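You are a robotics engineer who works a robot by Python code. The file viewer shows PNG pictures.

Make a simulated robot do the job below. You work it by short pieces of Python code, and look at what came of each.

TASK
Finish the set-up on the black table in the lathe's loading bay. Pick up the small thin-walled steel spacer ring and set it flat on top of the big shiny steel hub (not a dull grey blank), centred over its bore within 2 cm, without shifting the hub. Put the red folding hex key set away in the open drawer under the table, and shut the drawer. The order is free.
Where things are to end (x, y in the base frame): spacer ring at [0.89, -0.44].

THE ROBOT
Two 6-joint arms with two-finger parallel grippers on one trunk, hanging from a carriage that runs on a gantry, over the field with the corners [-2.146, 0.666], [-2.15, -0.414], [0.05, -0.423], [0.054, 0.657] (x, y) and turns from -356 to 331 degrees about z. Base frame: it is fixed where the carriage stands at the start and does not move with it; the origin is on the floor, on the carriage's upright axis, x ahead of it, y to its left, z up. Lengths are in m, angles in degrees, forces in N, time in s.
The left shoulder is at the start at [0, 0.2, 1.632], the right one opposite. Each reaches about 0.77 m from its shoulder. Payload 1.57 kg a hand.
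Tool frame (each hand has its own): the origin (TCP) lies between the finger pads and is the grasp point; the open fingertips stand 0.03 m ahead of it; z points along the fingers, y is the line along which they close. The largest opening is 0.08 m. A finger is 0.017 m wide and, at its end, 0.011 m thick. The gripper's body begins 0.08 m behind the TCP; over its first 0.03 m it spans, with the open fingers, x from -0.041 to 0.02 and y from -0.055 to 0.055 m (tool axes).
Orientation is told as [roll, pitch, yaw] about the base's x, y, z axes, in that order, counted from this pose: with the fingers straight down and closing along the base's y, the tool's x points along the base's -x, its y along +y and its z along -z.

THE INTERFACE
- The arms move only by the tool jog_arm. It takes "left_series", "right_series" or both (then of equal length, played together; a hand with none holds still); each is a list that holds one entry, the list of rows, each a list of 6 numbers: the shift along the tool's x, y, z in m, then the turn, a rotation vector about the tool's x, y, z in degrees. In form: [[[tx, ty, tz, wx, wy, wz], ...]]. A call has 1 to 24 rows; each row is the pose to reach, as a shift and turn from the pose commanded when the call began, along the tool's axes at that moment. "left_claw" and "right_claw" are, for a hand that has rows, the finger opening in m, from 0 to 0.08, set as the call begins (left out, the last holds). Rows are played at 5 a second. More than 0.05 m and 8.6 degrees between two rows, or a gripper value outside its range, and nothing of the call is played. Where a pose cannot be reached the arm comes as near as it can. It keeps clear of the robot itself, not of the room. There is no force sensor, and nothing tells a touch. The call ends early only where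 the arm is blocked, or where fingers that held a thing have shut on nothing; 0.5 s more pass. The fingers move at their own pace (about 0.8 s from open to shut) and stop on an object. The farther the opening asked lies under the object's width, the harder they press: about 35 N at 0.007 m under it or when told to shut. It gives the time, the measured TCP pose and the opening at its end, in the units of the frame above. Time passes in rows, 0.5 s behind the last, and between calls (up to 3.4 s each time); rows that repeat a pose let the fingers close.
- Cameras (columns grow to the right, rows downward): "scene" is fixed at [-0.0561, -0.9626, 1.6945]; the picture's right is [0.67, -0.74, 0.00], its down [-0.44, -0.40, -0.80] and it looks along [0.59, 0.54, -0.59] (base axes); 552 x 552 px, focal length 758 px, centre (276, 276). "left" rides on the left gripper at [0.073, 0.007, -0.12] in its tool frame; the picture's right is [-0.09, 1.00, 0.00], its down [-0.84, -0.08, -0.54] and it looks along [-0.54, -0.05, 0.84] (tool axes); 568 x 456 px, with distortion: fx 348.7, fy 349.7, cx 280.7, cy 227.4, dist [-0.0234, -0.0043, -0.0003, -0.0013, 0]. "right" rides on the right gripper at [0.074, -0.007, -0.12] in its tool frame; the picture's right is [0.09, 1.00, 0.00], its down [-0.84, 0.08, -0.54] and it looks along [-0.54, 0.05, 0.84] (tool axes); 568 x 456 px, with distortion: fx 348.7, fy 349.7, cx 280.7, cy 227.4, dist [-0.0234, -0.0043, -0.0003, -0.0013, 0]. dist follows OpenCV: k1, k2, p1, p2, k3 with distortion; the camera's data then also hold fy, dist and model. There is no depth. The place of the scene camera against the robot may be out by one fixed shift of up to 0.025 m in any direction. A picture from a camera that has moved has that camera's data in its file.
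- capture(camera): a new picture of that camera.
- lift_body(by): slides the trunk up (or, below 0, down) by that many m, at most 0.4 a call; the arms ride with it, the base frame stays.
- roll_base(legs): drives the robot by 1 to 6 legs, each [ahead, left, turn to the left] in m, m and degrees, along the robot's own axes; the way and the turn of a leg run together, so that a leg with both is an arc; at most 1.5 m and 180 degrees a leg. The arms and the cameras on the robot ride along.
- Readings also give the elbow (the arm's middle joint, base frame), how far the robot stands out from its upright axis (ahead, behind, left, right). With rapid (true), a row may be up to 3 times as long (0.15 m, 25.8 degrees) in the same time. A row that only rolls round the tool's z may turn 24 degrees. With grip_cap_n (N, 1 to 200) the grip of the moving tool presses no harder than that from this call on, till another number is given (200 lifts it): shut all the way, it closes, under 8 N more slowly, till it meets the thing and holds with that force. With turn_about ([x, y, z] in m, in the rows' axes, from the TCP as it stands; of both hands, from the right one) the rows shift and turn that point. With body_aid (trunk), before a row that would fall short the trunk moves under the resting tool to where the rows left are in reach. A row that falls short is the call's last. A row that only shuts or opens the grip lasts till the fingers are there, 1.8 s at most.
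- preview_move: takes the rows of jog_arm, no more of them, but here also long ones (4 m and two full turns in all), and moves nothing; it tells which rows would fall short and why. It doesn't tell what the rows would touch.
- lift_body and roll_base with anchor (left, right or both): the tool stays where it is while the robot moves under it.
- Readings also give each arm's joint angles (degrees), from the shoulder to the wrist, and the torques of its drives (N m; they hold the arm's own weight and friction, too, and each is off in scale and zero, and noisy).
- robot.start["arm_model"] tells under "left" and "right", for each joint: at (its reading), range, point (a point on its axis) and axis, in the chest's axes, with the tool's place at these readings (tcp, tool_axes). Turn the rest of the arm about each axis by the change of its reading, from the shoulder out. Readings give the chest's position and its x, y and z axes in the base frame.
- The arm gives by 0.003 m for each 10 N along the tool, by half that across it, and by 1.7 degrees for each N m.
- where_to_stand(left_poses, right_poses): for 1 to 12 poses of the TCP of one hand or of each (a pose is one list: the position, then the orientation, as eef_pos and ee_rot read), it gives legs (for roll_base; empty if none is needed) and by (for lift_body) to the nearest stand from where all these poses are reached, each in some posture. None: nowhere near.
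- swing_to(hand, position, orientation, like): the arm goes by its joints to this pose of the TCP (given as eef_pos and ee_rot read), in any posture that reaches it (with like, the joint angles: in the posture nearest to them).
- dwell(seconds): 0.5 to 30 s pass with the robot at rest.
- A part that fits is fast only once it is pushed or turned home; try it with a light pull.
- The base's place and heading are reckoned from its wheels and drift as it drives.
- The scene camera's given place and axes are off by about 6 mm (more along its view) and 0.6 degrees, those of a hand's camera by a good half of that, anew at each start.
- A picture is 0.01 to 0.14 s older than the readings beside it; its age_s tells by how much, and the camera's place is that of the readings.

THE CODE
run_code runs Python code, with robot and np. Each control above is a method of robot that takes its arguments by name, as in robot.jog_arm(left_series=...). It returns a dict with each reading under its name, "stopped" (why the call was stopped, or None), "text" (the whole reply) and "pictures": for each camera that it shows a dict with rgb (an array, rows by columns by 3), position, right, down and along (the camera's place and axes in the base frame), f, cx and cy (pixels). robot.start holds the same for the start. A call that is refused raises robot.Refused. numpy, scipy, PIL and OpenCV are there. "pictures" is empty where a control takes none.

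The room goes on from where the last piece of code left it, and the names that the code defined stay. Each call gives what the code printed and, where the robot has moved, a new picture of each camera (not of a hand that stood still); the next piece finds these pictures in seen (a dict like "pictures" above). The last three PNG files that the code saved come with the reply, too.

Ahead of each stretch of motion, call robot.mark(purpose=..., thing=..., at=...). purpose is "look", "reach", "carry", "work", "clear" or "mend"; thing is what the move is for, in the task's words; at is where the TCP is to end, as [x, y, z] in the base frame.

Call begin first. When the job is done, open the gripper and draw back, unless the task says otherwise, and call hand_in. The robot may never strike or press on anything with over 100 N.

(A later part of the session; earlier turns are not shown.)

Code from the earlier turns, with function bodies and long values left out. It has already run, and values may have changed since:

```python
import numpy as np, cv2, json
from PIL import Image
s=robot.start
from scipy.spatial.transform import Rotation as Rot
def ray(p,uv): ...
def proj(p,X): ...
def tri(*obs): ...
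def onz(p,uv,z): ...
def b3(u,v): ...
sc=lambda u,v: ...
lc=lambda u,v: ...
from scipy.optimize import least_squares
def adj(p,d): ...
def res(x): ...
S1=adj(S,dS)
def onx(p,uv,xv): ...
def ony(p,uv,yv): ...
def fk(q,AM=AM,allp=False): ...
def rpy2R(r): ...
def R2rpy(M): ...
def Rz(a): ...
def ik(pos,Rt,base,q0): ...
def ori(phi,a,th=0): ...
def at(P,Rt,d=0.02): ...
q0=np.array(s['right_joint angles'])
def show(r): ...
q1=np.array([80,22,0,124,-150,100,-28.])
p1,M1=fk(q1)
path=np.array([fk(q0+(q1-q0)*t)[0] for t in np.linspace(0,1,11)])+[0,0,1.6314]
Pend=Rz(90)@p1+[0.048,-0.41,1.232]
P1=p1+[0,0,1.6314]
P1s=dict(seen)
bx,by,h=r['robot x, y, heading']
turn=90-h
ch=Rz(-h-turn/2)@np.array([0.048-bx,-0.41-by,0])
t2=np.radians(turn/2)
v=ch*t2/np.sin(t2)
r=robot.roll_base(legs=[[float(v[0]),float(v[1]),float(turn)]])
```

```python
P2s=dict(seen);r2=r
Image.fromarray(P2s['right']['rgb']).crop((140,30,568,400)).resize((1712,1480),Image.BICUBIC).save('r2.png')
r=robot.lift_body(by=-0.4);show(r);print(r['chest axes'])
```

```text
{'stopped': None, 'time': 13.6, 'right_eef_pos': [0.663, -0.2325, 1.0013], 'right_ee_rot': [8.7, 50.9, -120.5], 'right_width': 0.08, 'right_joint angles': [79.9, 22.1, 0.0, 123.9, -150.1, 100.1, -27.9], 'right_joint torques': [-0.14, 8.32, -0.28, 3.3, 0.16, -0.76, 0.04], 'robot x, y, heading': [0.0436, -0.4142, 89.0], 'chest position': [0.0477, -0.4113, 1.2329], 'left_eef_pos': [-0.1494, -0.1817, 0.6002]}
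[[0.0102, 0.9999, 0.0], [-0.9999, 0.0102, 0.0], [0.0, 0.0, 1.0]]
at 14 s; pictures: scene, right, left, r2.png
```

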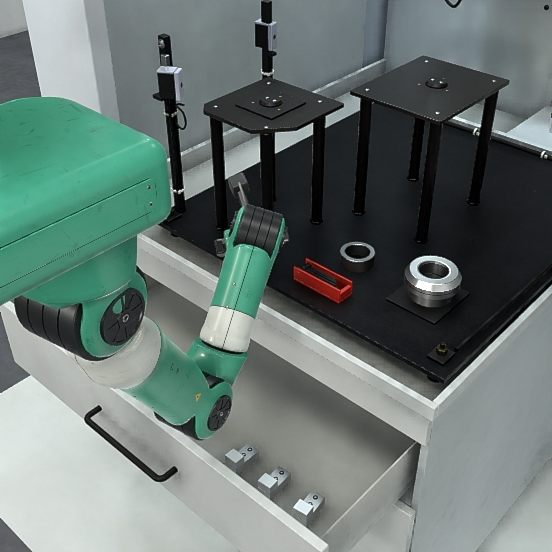

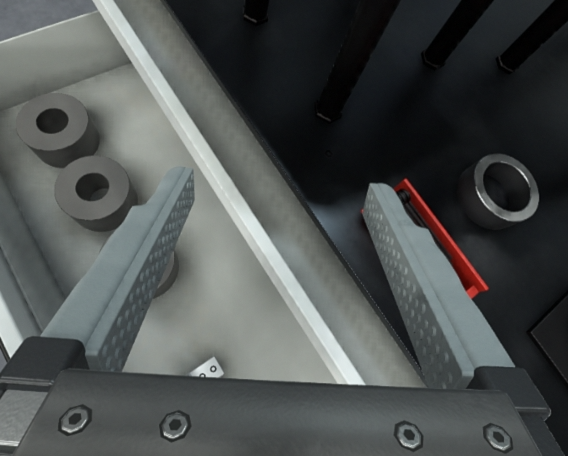

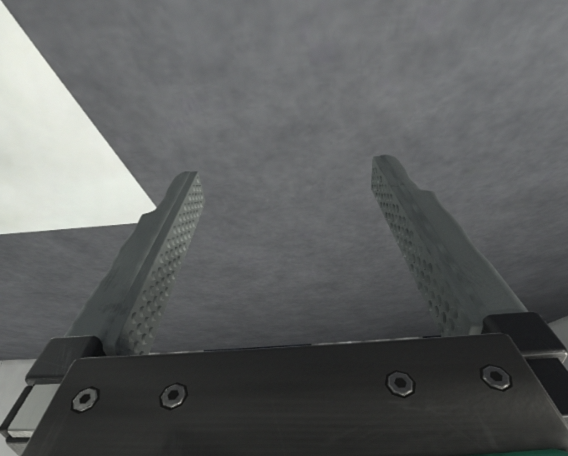

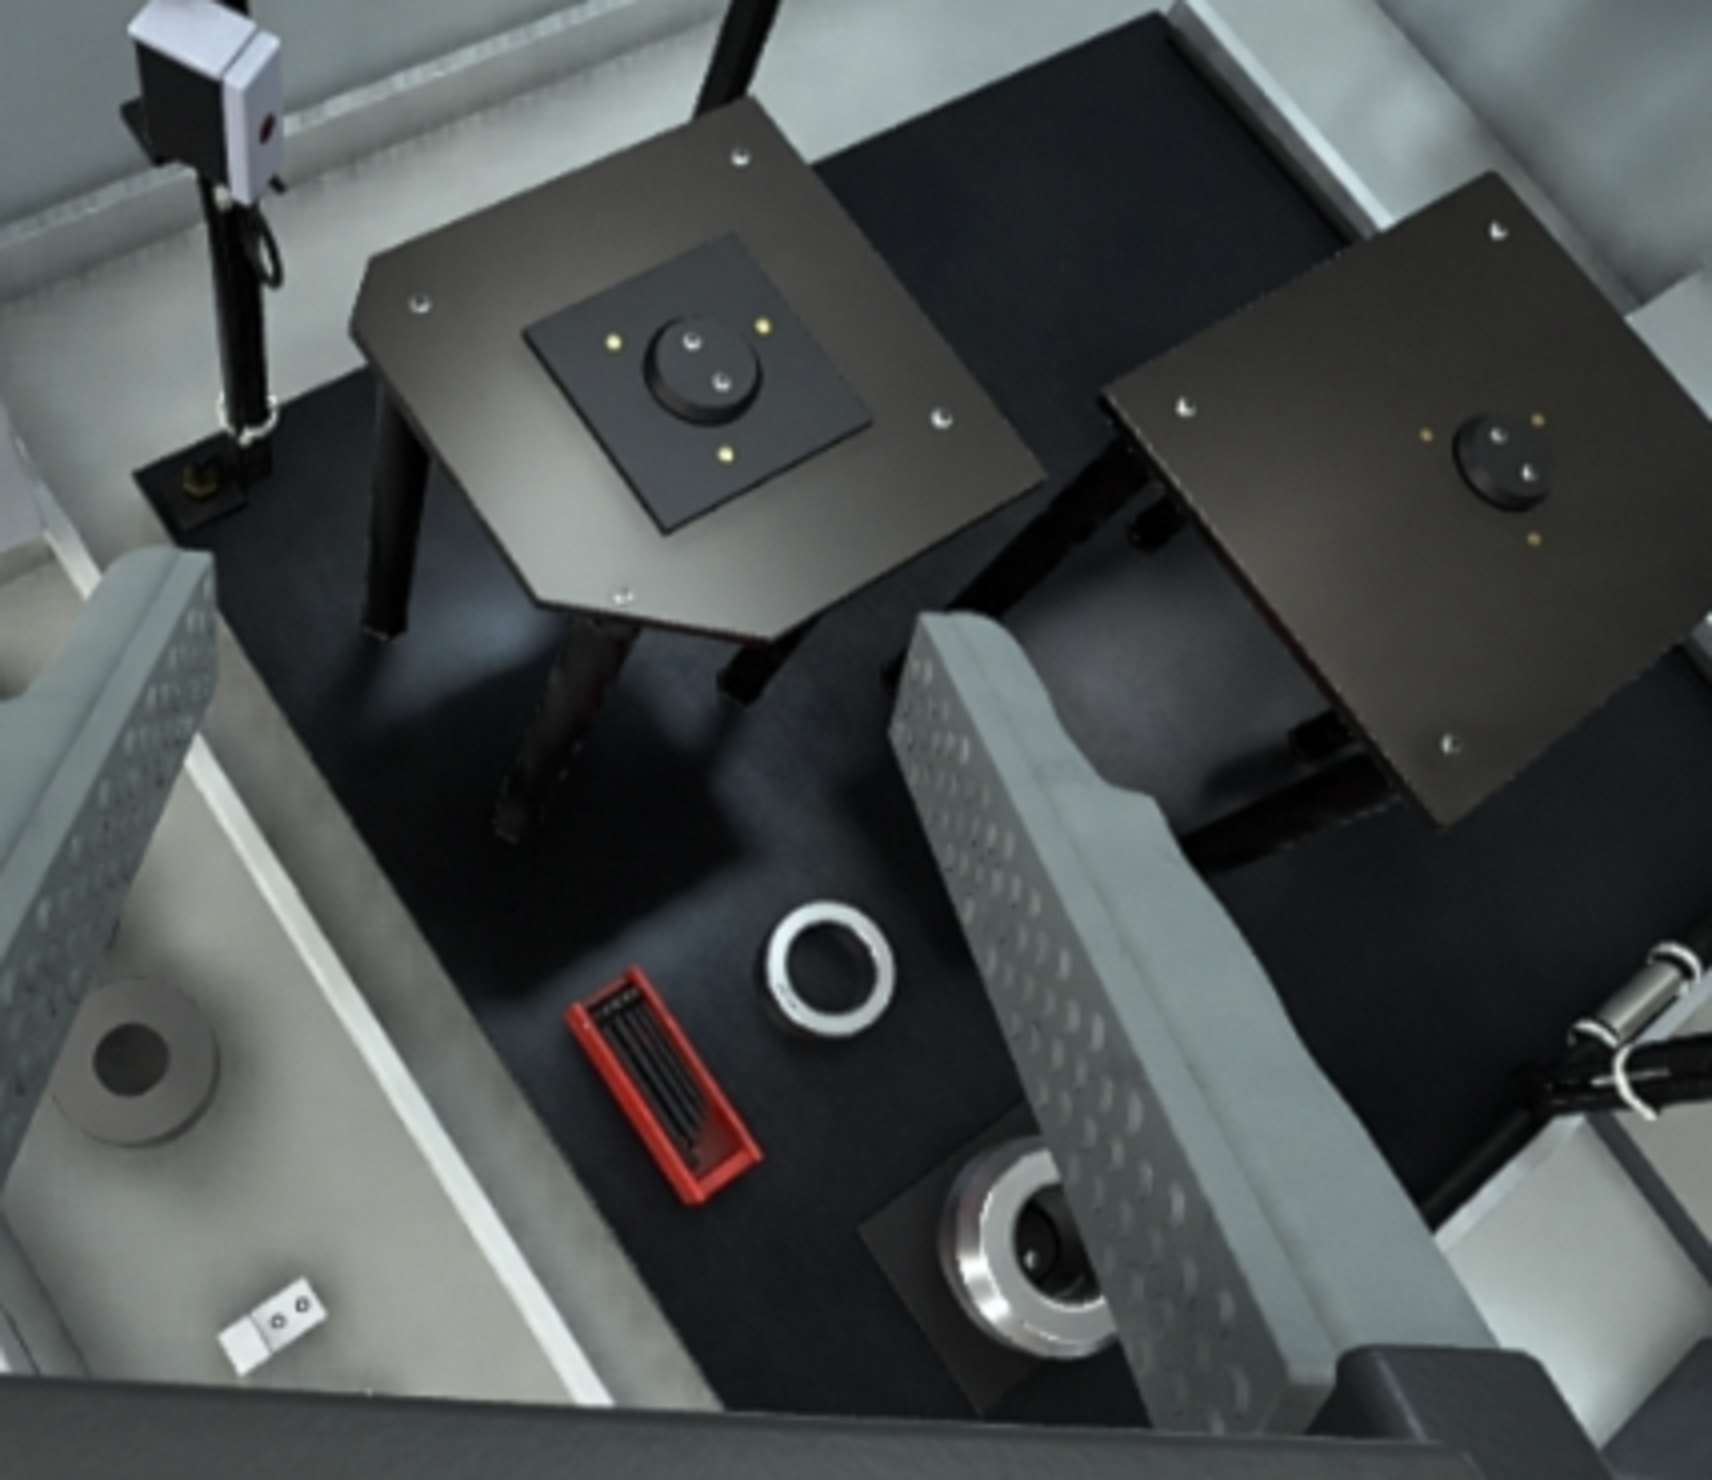

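```python
P3s=dict(seen);r3=r
A,B=P2s['right'],P3s['right']
a4=lambda u,v:(140+(u+.5)/4-.5,30+(v+.5)/4-.5)
print('ring',tri((A,a4(830,969)),(B,(506.5,186.5))), onz(A,a4(830,969),0.893),onz(B,(506.5,186.5),0.893))
print('key far-left',tri((A,a4(636,966)),(B,(405.5,178.5))),'far-right',tri((A,a4(763,1158)),(B,(488.5,288.5))))
print('jaw screw',tri((A,a4(303,1304)),(B,(213,368))))
print('hub',onz(A,a4(1073,1243),0.928))
def crop(p,box,k,name,gain=1):
    a=np.clip(255*(p['rgb']/255.)**(1/gain),0,255).astype(np.uint8)
    Image.fromarray(a).crop(box).resize(((box[2]-box[0])*k,(box[3]-box[1])*k),Image.BICUBIC).save(name)
    return lambda u,v:(box[0]+(u+.5)/k-.5,box[1]+(v+.5)/k-.5)
b7=crop(B,(348,130,568,380),6,'r3a.png',1.4)
b5=crop(B,(0,0,370,400),4,'r3b.png',1.2)
a10=crop(A,(270,240,430,390),10,'r2a.png',1.4)
```

```text
ring (array([ 0.8882, -0.2885,  0.8958]), [0.0009, 0.0009]) [ 0.8894 -0.2877  0.893 ] [ 0.8912 -0.2896  0.893 ]
key far-left (array([ 0.807 , -0.2358,  0.8975]), [0.0006, 0.0006]) far-right (array([ 0.8062, -0.3409,  0.8986]), [0.0007, 0.0007])
jaw screw (array([ 0.5953, -0.2849,  0.6387]), [0.0, 0.0])
hub [ 0.8966 -0.4463  0.928 ]
at 14 s; pictures: r3a.png, r3b.png, r2a.png
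```

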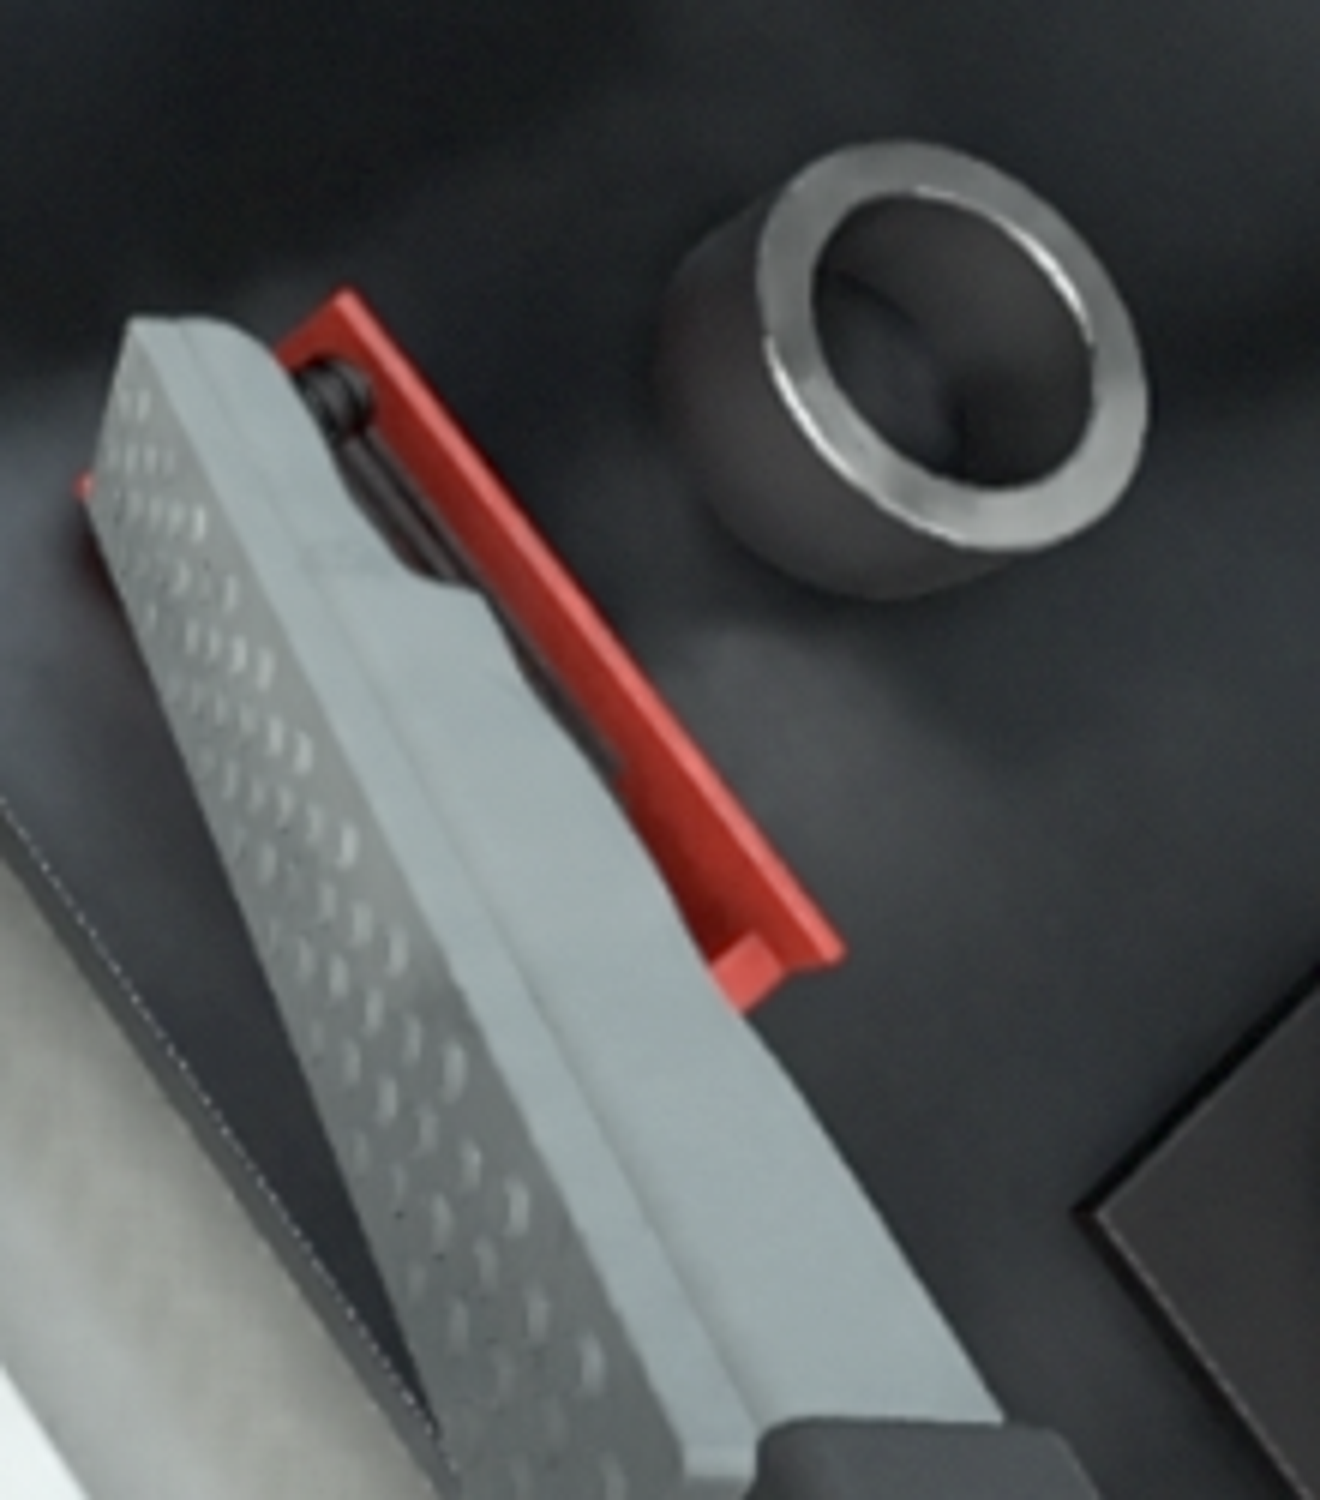

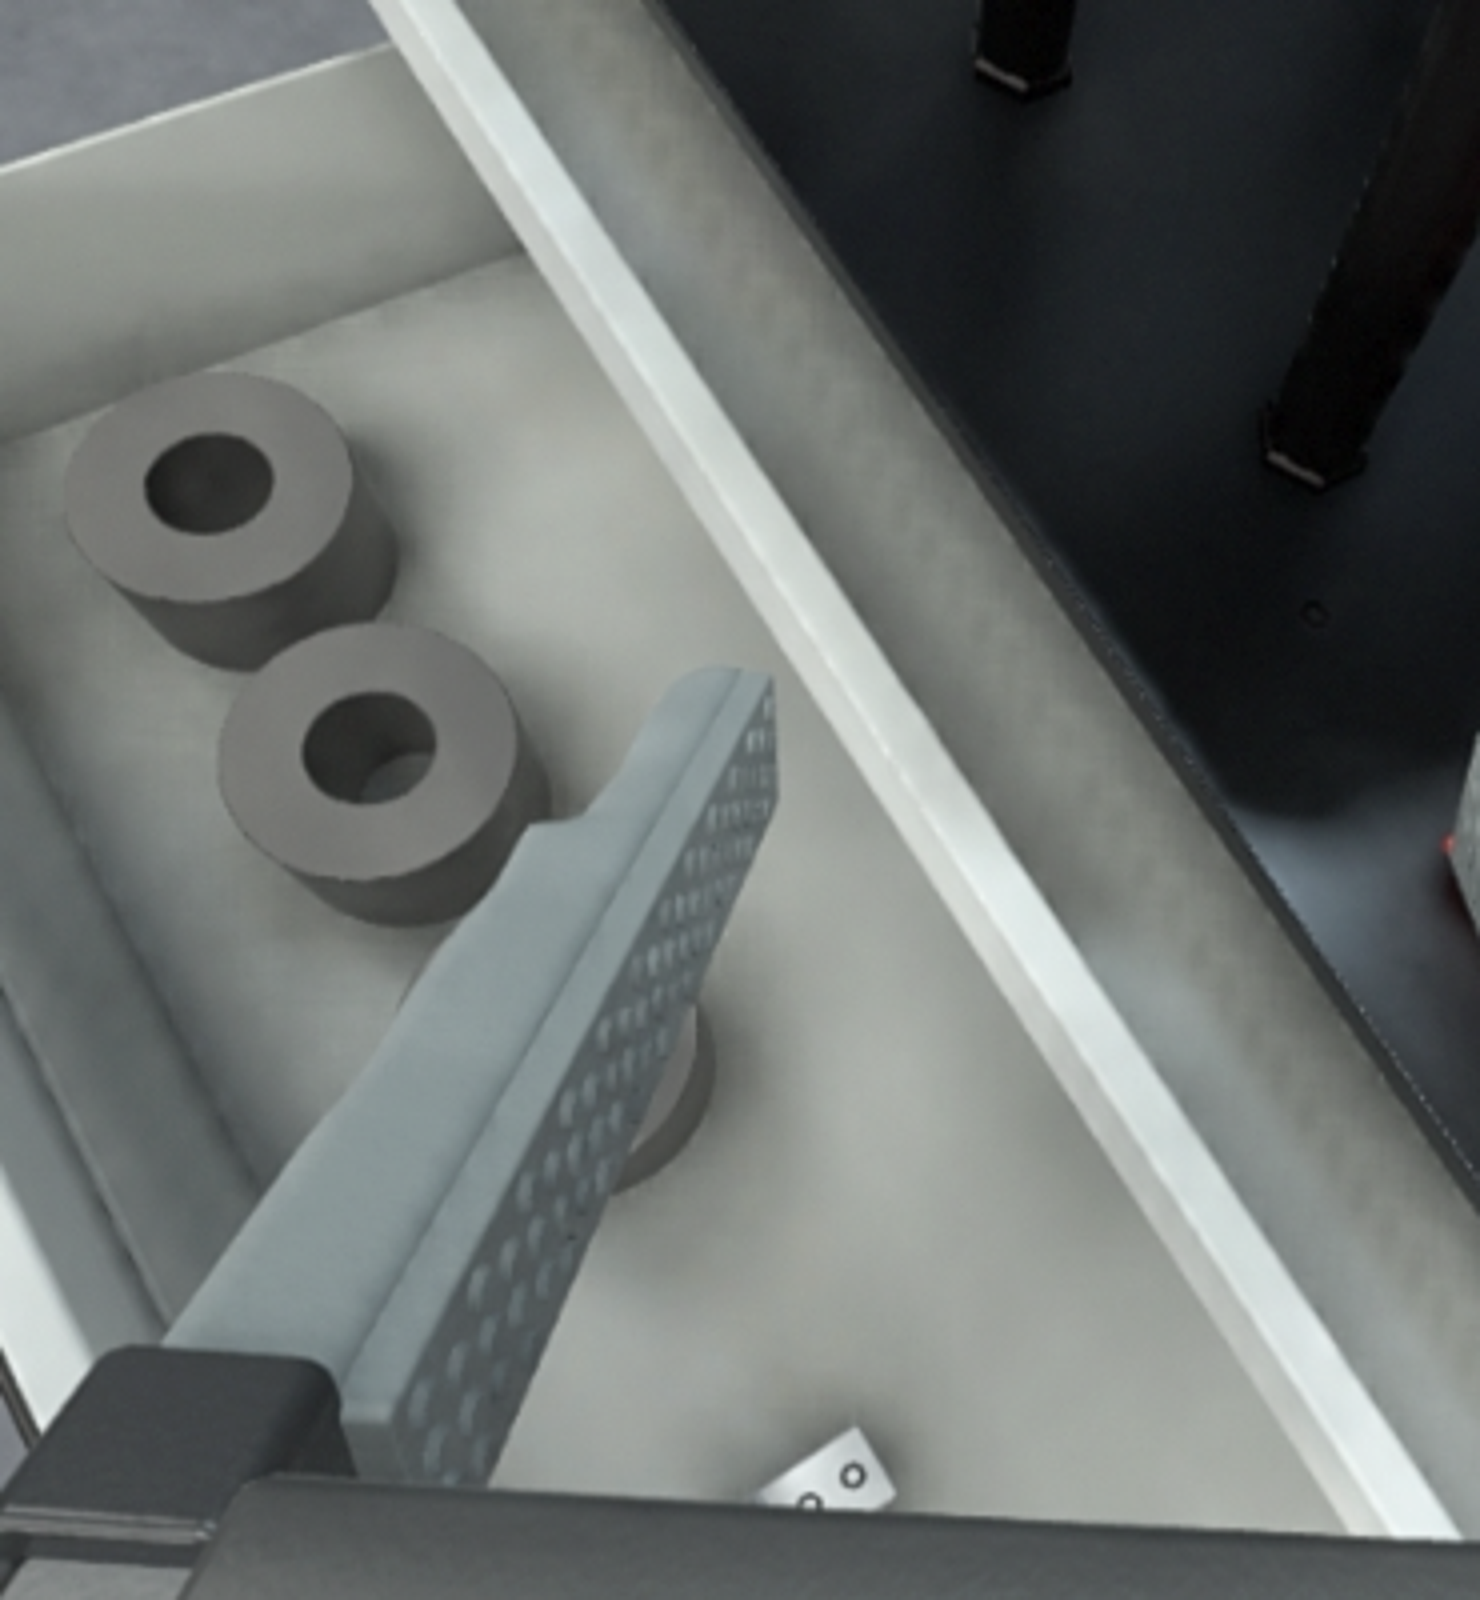

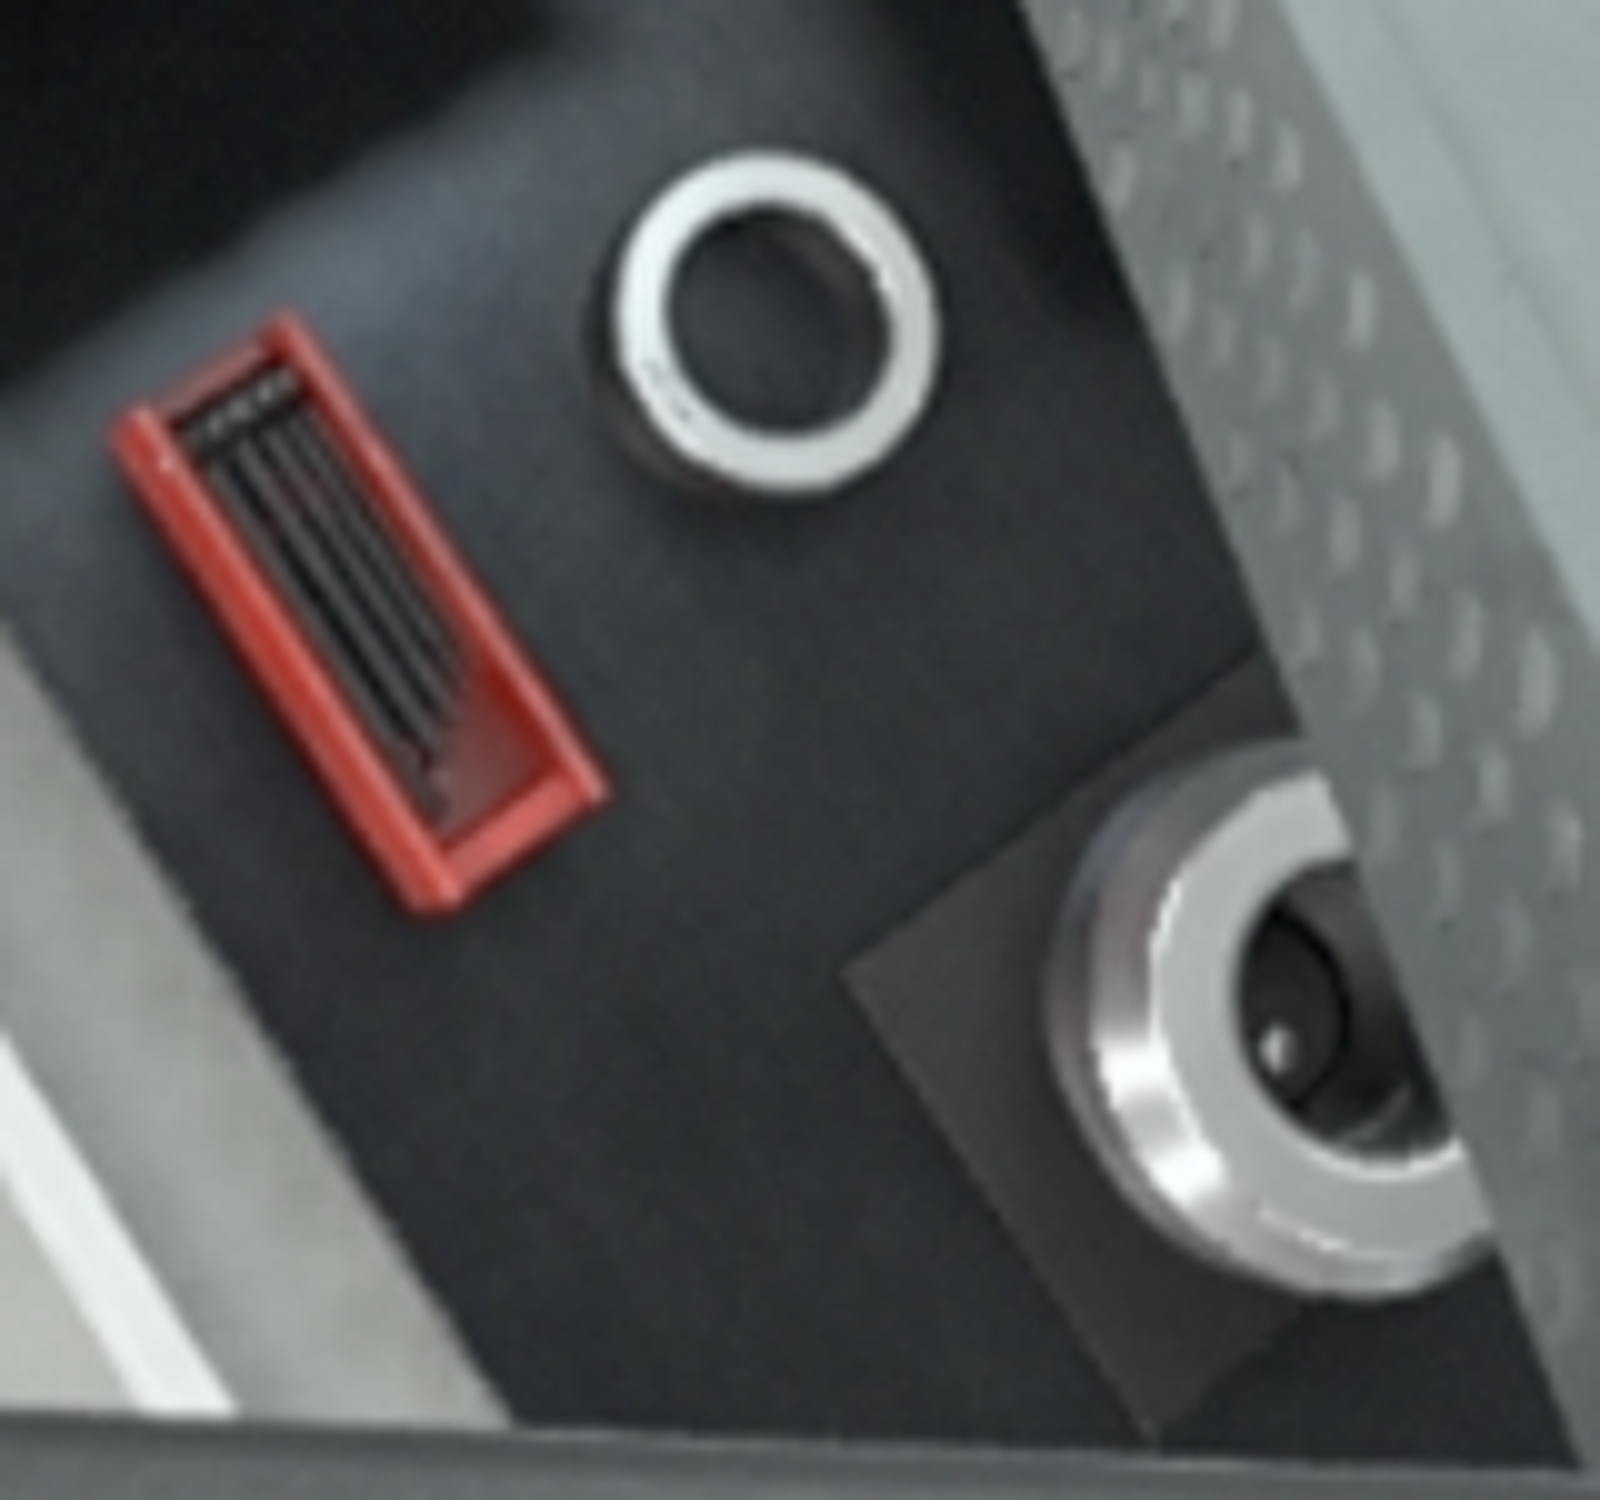

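```python
from scipy.spatial.transform import Slerp
from scipy.ndimage import gaussian_filter1d
def cur(r): return np.array(r['right_eef_pos'],float),rpy2R(r['right_ee_rot'])
def plan(wps,n,start=None,smooth=0.012,ramp=0.25):
    p0,M0=start or cur(r)
    Ps=np.array([p0]+[w[0] for w in wps],float);Rs=Rot.from_matrix([M0]+[w[1] for w in wps])
    d=[max(np.linalg.norm(Ps[i+1]-Ps[i]),(Rs[i].inv()*Rs[i+1]).magnitude()*0.33,1e-5) for i in range(len(wps))]
    u=np.r_[0,np.cumsum(d)];N=600;uu=np.linspace(0,u[-1],N)
    X=np.c_[np.array([np.interp(uu,u,Ps[:,k]) for k in range(3)]).T,(Rs[0].inv()*Slerp(u,Rs)(np.clip(uu,0,u[-1]))).as_rotvec()]
    Xp=np.r_[2*X[0]-X[:0:-1],X,2*X[-1]-X[-2::-1]]
    X=gaussian_filter1d(Xp,max(smooth/u[-1]*N,.1),axis=0)[N-1:2*N-1] if len(wps)>1 else X
    t=np.linspace(0,1,1001);v=np.minimum(1,np.minimum(t,1-t)/ramp+0.1);sg=np.cumsum(v);sg=(sg-sg[0])/(sg[-1]-sg[0])
    ss=np.interp(np.arange(1,n+1)/n,t,sg)*u[-1]
    Y=np.array([np.interp(ss,uu,X[:,k]) for k in range(6)]).T
    poses=[(y[:3],M0@Rot.from_rotvec(y[3:]).as_matrix()) for y in Y]
    rows=np.c_[(Y[:,:3]-p0)@M0,np.degrees(Y[:,3:])]
    return rows.round(5).tolist(),poses
BASE=[0.0477,-0.4118,1.2329,89.4]
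def check(rows,poses,every=3,pv=True):
    q=r['right_joint angles'];rr=np.r_[np.zeros((1,6)),rows]
    print('max step',np.linalg.norm(np.diff(rr[:,:3],axis=0),axis=1).max().round(3),np.linalg.norm(np.diff(rr[:,3:],axis=0),axis=1).max().round(1))
    for i,(P,M) in enumerate(poses):
        q,e=ik(P,M,BASE,q)
        if i%every==0 or i==len(poses)-1 or e>.5: print(i,P.round(3),q,e)
    if pv: print(robot.preview_move(right_series=[rows])['text'])
print(ik(*cur(r),BASE,r['right_joint angles']))
Mring=ori(45,35);ringc=np.array([0.888,-0.2885,0.886])
G=at(ringc,Mring)[0];print('grasp',G,ik(G,Mring,BASE,[87,55,0,35,-152,55,-40]))
pre=G-0.045*Mring[:,2]+[0,0,0.025]
rows,poses=plan([(pre+[-0.04,-0.005,0.03],Mring),(pre,Mring)],11,smooth=0.02);check(rows,poses)
```

```text
(array([  79.9,   22. ,    0. ,  124.2, -150.1,  100.4,  -27.8]), 0.0)
grasp [ 0.87641544 -0.2966116   0.90014214] (array([  86.4,   53.3,    0. ,   40.1, -153.2,   56.2,  -39.6]), 0.0)
max step 0.025 2.9
0 [ 0.669 -0.236  1.001] [  80.5   22.7    0.   123.  -150.2  100.1  -27.8] 0.0
3 [ 0.726 -0.27   0.995] [  84.7   29.4    0.   110.4 -152.2   96.8  -27.5] 0.0
6 [ 0.791 -0.308  0.988] [  88.1   38.4    0.    92.4 -155.3   90.6  -27.1] 0.0
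9 [ 0.845 -0.316  0.961] [  88.5   46.1    0.    70.  -156.    77.6  -31.1] 0.0
10 [ 0.85  -0.315  0.957] [  88.5   47.     0.    67.  -155.9   75.7  -31.9] 0.0
every row is in reach
at 14 s; pictures: scene
```

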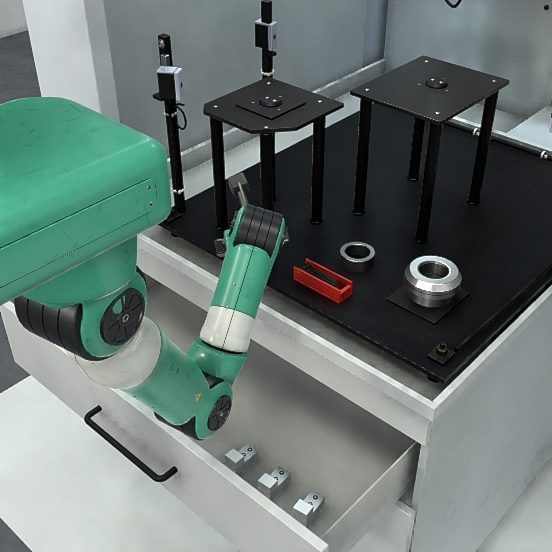

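```python
robot.mark(purpose='reach',thing='spacer ring',at=G.round(3).tolist())
r=robot.jog_arm(right_series=[rows],right_claw=0.08);show(r);print(pre,R2rpy(Mring))
r4=r;C=robot.capture(camera='right')['pictures']['right']
c3=crop(C,(0,0,568,456),3,'r4.png',1.4)
```

```text
{'stopped': None, 'time': 16.4, 'right_eef_pos': [0.8512, -0.3147, 0.955], 'right_ee_rot': [-0.2, 45.0, -144.9], 'right_width': 0.08, 'right_joint angles': [88.5, 47.4, 0.0, 65.9, -155.6, 75.1, -32.3], 'right_joint torques': [-0.22, 13.0, -0.43, 4.92, 0.18, -0.69, 0.06], 'robot x, y, heading': [0.0436, -0.4142, 89.0], 'chest position': [0.0477, -0.4113, 1.2328], 'left_eef_pos': [-0.1494, -0.1818, 0.5998]}
[ 0.85035018 -0.31486269  0.95696194] [   0.   45. -145.]
at 16 s; pictures: scene, right, r4.png
```

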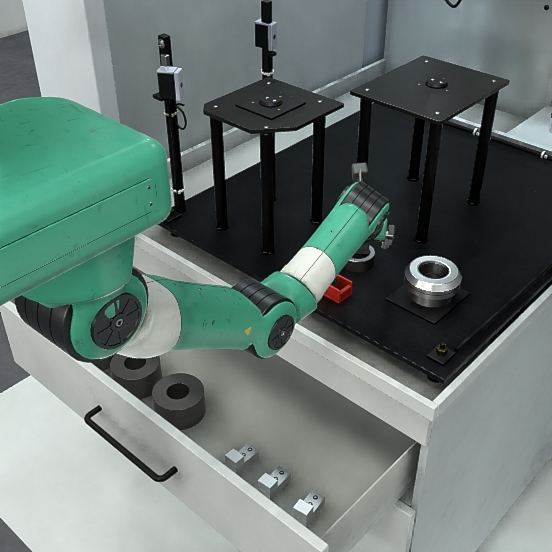

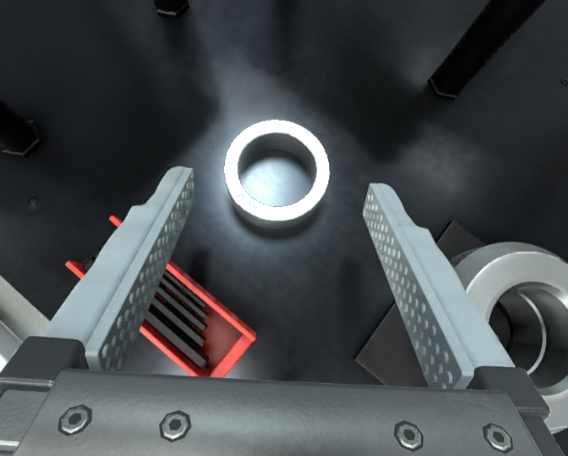

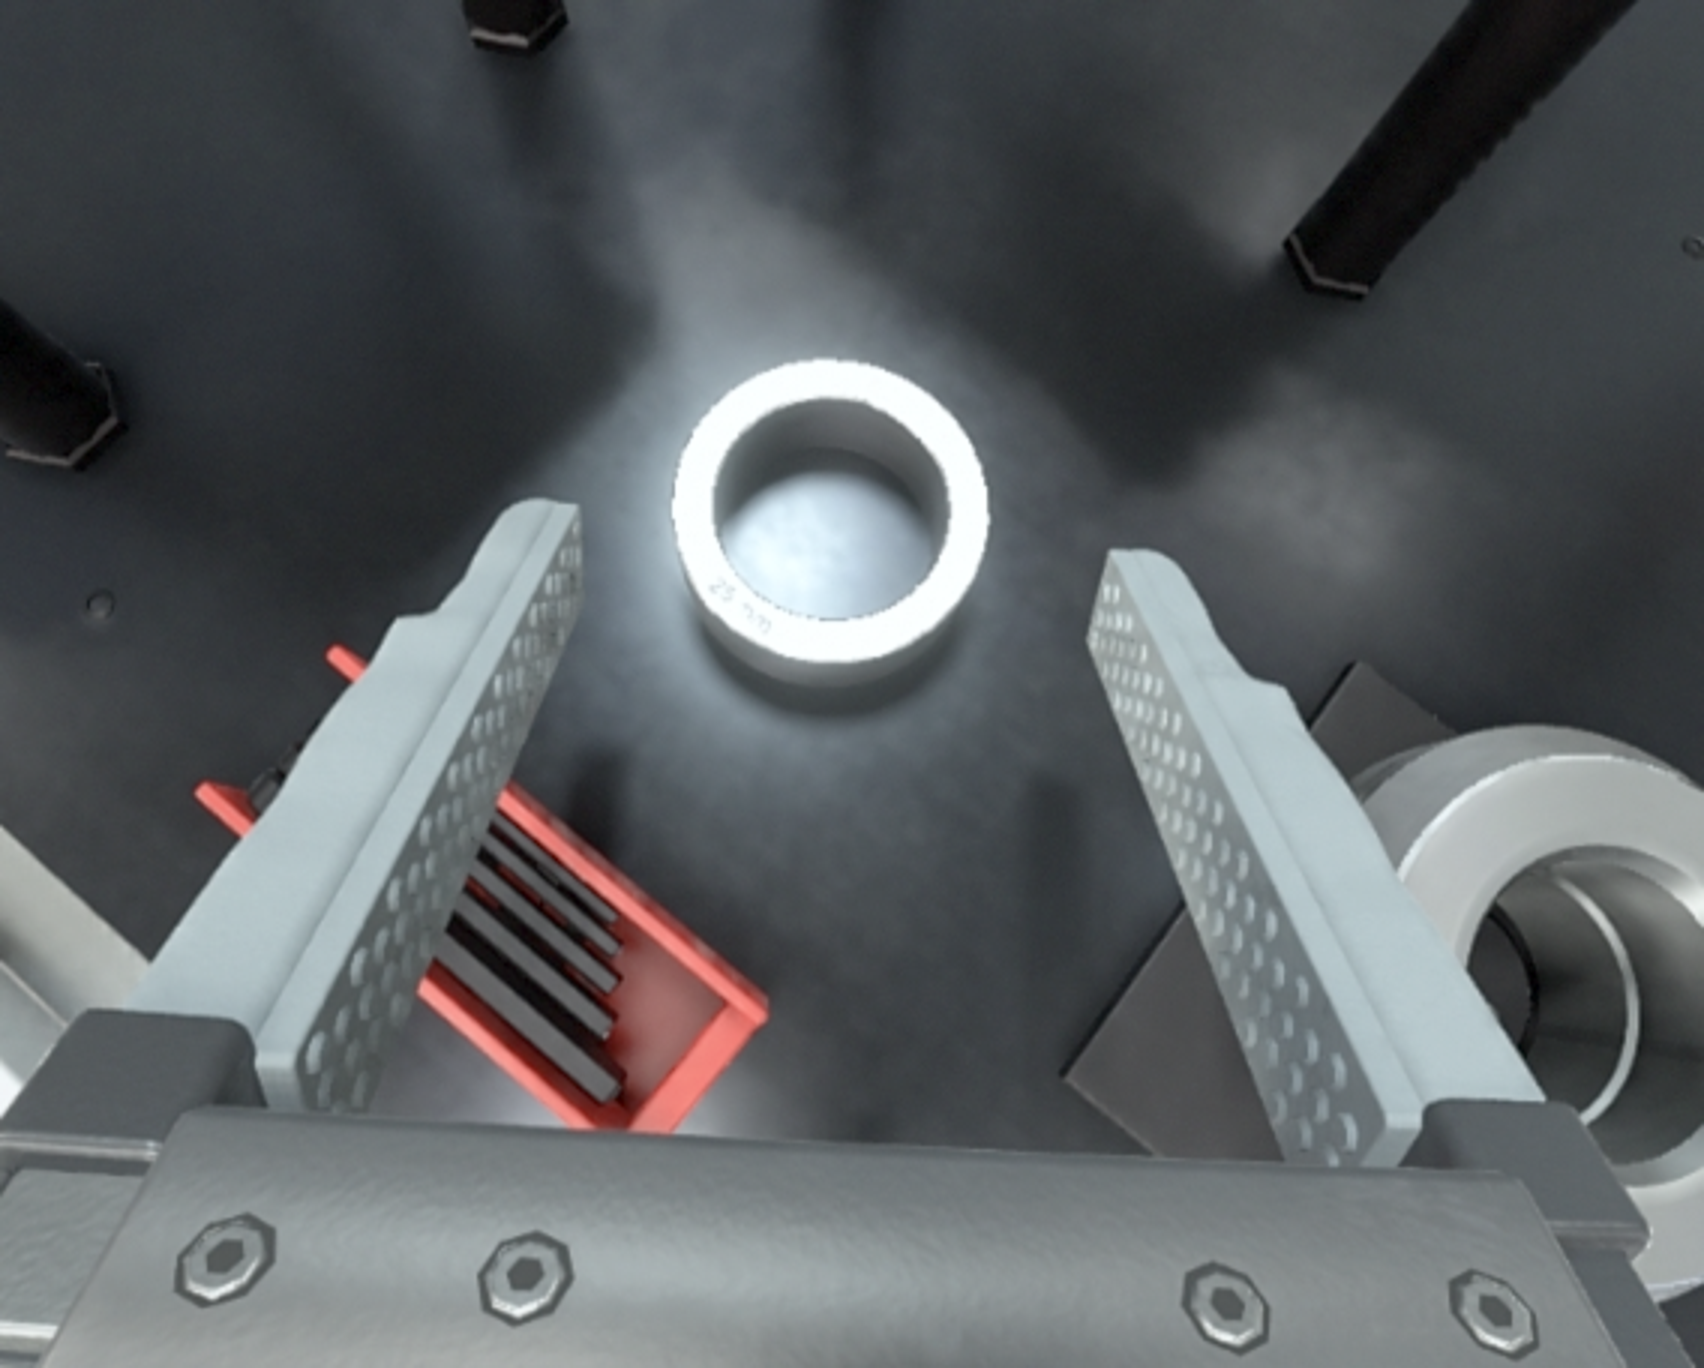

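```python
def mount(p,rr,m):
    P,M=cur(rr);return adj(p,np.r_[M@m[:3],M@m[3:]])
F={
'kFL':[('A',a10(287,310)),('B',b7(348,285)),('C',c3(336,645)),('S',sc(256,335))],
'kFR':[('A',a10(612,790)),('B',b7(848,950)),('C',c3(768,1017)),('S',sc(580,497))],
'kNL':[('A',a10(130,412)),('C',c3(194,792)),('S',sc(166,393))],
'kNR':[('A',a10(445,912)),('S',sc(490,567))],
'plate':[('A',a10(840,972)),('B',b7(1092,1216)),('C',c3(1066,1078)),('S',sc(815,616))],
'hole':[('B',b5(1314,613)),('C',c3(99,604)),('S',sc(18,386))],
'hole2':[('C',c3(1693,247)),('S',sc(1423,208))],
'j3':[('A',a4(303,1304)),('B',b5(853,1475)),('S',b3(749,1348))],
's1a':[('A',a4(421,303)),('S',b3(646,319))],'s1b':[('A',a4(740,157)),('S',b3(806,249))],'s1c':[('A',a4(941,418)),('S',b3(959,303))],'s1d':[('A',a4(624,596)),('S',b3(798,381))],
's2a':[('A',a4(1186,406)),('S',b3(1102,268))],'s2b':[('A',a4(1498,230)),('S',b3(1279,183))],'s2c':[('A',a4(1451,744)),('S',b3(1312,338))],
'bl1':[('A',a4(131,1060)),('S',b3(534,1173))],
'bl2':[('B',b5(369,747)),('S',(135.3,361.3))],
'bl3':[('B',b5(209,483)),('S',(573/6-.42,120+1294/6-.42))],
}
g=cv2.cvtColor(C['rgb'],cv2.COLOR_RGB2GRAY).astype(float)
CIR={
'ringO':[('C',c3(*p)) for p in[(672,510),(830,359),(990,510),(830,662),(718,402),(943,404),(944,616),(718,618)]]+[('B',b7(*p)) for p in[(757,280),(900,141),(1148,410),(1000,550),(1070,225),(830,470)]]+[('A',a10(*p)) for p in[(615,315),(770,151),(940,330),(785,492)]]+[('S',sc(*p)) for p in[(489,292),(738,295),(612,221),(613,365)]],
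'hubO':[('C',c3(*p)) for p in[(1400,868),(1440,818),(1500,775),(1570,756),(1640,768),(1700,800),(1645,1293),(1700,1285)]]+[('A',a10(*p)) for p in[(1310,772),(1230,812),(1175,885),(1150,990),(1260,1210),(1340,1250),(1440,1248)]]+[('S',sc(*p)) for p in[(977,410),(1320,428),(1140,318),(1160,520)]],
'hubI':[('C',c3(*p)) for p in[(1490,892),(1530,862),(1590,846),(1650,855),(1700,885),(1630,1188),(1680,1178)]],
}
names=list(F);cams={'A':A,'B':B,'C':C,'S':S1}
X0=np.array([tri(*[(cams[c],uv) for c,uv in F[n]])[0] for n in names])
fing=[((.0085,-.04,.03),c3(578,505)),((-.0085,-.04,.03),c3(583,598)),((.0085,.04,.03),c3(1110,550)),((-.0085,.04,.03),c3(1088,640))]
P4,M4=cur(r4)
print('finger px',[(proj(C,P4+M4@np.array(t))[0]-uv).round(1) for t,uv in fing])
def camsof(x): return {'S':adj(S1,x[:6]),'A':adj(mount(A,r2,x[6:12]),x[12:18]),'B':adj(mount(B,r3,x[6:12]),x[18:24]),'C':mount(C,r4,x[6:12])}
def res(x):
    K=camsof(x);ci=x[24:33];X=x[33:].reshape(-1,3);o=[]
    for n,Xi in zip(names,X):
        for c,uv in F[n]: o+=list((proj(K[c],Xi)[0]-uv)/0.6)
    for n,cen,rad in(('ringO',ci[:3],ci[3]),('hubO',ci[4:7],ci[7]),('hubI',ci[4:7],ci[8])):
        for c,uv in CIR[n]:
            oo,d=ray(K[c],uv);t=(cen[2]-oo[2])/d[2];Y=oo+t*d
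            o.append((np.linalg.norm(Y-cen)-rad)/(t/K[c]['f'])/0.8)
    o+=list(x[:3]/0.015)+list(x[3:6]/np.radians(1))+list(x[6:9]/0.003)+list(x[9:12]/np.radians(.35))
    for k in(12,18): o+=list(x[k:k+3]/0.001)+list(x[k+3:k+6]/np.radians(.12))
    for t,uv in fing: o+=list((proj(K['C'],P4+M4@np.array(t))[0]-uv)/[1.5,4])
    return np.array(o)
sol=least_squares(res,np.r_[np.zeros(24),.888,-.288,.895,.0325,.893,-.446,.93,.041,.027,X0.ravel()],loss='soft_l1');x=sol.x;xBA=x.copy()
print(sol.cost,x[:24].reshape(4,6).round(4));print('ring',x[24:28].round(4),'hub',x[28:33].round(4))
PT=dict(zip(names,x[33:].reshape(-1,3)))
for n in names: print(n,PT[n].round(4))
K=camsof(x);mnt=x[6:12].copy()
print('finger px',[(proj(K['C'],P4+M4@np.array(t))[0]-uv).round(1) for t,uv in fing])
```

```text
finger px [array([ 0.6, -2.1]), array([ 0.4, -0.7]), array([-7.3, -2.9]), array([-7.2, -2. ])]
15.67478969961026 [[-0.0072 -0.0021 -0.0015 -0.0015 -0.0025 -0.0023]
 [-0.0021 -0.0014  0.0069  0.0013 -0.003  -0.0027]
 [ 0.0001 -0.0001  0.0001 -0.0002 -0.0004 -0.0009]
 [ 0.0003  0.0001  0.0003 -0.0003 -0.0004  0.0014]]
ring [ 0.8914 -0.2849  0.8891  0.0324] hub [ 0.8954 -0.4428  0.9231  0.0415  0.0269]
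kFL [ 0.8085 -0.2322  0.8931]
kFR [ 0.8081 -0.3376  0.8941]
kNL [ 0.7728 -0.2324  0.8935]
kNR [ 0.771  -0.3385  0.894 ]
plate [ 0.8342 -0.3934  0.8698]
hole [ 0.7807 -0.1742  0.865 ]
hole2 [ 1.1037 -0.4061  0.8644]
j3 [ 0.5952 -0.2851  0.5991]
s1a [ 0.8065 -0.0138  1.1225]
s1b [ 0.9483 -0.012   1.1222]
s1c [ 0.9483 -0.1382  1.1226]
s1d [ 0.806  -0.1391  1.1224]
s2a [ 1.0326 -0.1813  1.1304]
s2b [ 1.2224 -0.1843  1.131 ]
s2c [ 1.0312 -0.3331  1.1312]
bl1 [ 0.5826 -0.1059  0.638 ]
bl2 [0.5791 0.018  0.6401]
bl3 [0.5748 0.1447 0.6375]
finger px [array([ 0.4, -1.5]), array([0.2, 1.2]), array([-0.1, -1. ]), array([-0.9,  1. ])]
at 16 s; pictures: none, as the robot has not moved
```

```python
ringc=np.array([0.8914,-0.2849,0.8826]);G=at(ringc,Mring,0.019)[0];G[2]=0.897
rows,poses=plan([(G+[-0.005,-0.0035,0.02],Mring),(G,Mring)],7,smooth=0.008);check(rows,poses,pv=False)
robot.mark(purpose='reach',thing='spacer ring',at=G.round(3).tolist())
r=robot.jog_arm(right_series=[rows]);show(r);print(G)
r5=r;D=mount(robot.capture(camera='right')['pictures']['right'],r,mnt)
def circ(c,rad,n=72):
    t=np.linspace(0,2*np.pi,n);return np.array(c)+np.c_[rad*np.cos(t),rad*np.sin(t),0*t]
def overlay(p,curves,name,k=3,box=None,gain=1.2):
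    box=box or (0,0,p['rgb'].shape[1],p['rgb'].shape[0]);f=crop(p,box,k,name,gain);a=np.array(Image.open(name))
    for cv_ in curves:
        for u,v in (proj(p,cv_)-box[:2]+.5)*k-.5:
            if abs(u)<1e4 and abs(v)<1e4: cv2.circle(a,(int(round(u)),int(round(v))),2,(0,255,0),-1)
    Image.fromarray(a).save(name);return f
hub=xBA[28:31].copy()
d3=overlay(D,[circ(xBA[24:27],xBA[27]),circ(hub,.0415),circ(hub,.0269)],'r5.png')
```

```text
max step 0.012 0.1
0 [ 0.854 -0.313  0.951] [  88.3   47.6    0.    64.4 -155.5   73.9  -32.7] 0.0
3 [ 0.871 -0.299  0.923] [  86.7   51.3    0.    49.8 -154.9   63.2  -36. ] 0.0
6 [ 0.88  -0.293  0.897] [  86.    55.4    0.    34.8 -152.4   53.1  -40.9] 0.0
{'stopped': None, 'time': 18.3, 'right_eef_pos': [0.8813, -0.2924, 0.8975], 'right_ee_rot': [-0.2, 44.9, -145.3], 'right_width': 0.08, 'right_joint angles': [85.9, 55.5, 0.0, 35.0, -152.6, 53.3, -40.4], 'right_joint torques': [0.06, 14.68, -0.17, 4.83, 0.18, -0.59, 0.11], 'robot x, y, heading': [0.0436, -0.4142, 89.0], 'chest position': [0.0477, -0.4113, 1.2328], 'left_eef_pos': [-0.1493, -0.1818, 0.5997]}
[ 0.88039467 -0.29260602  0.897     ]
at 18 s; pictures: scene, right, r5.png
```

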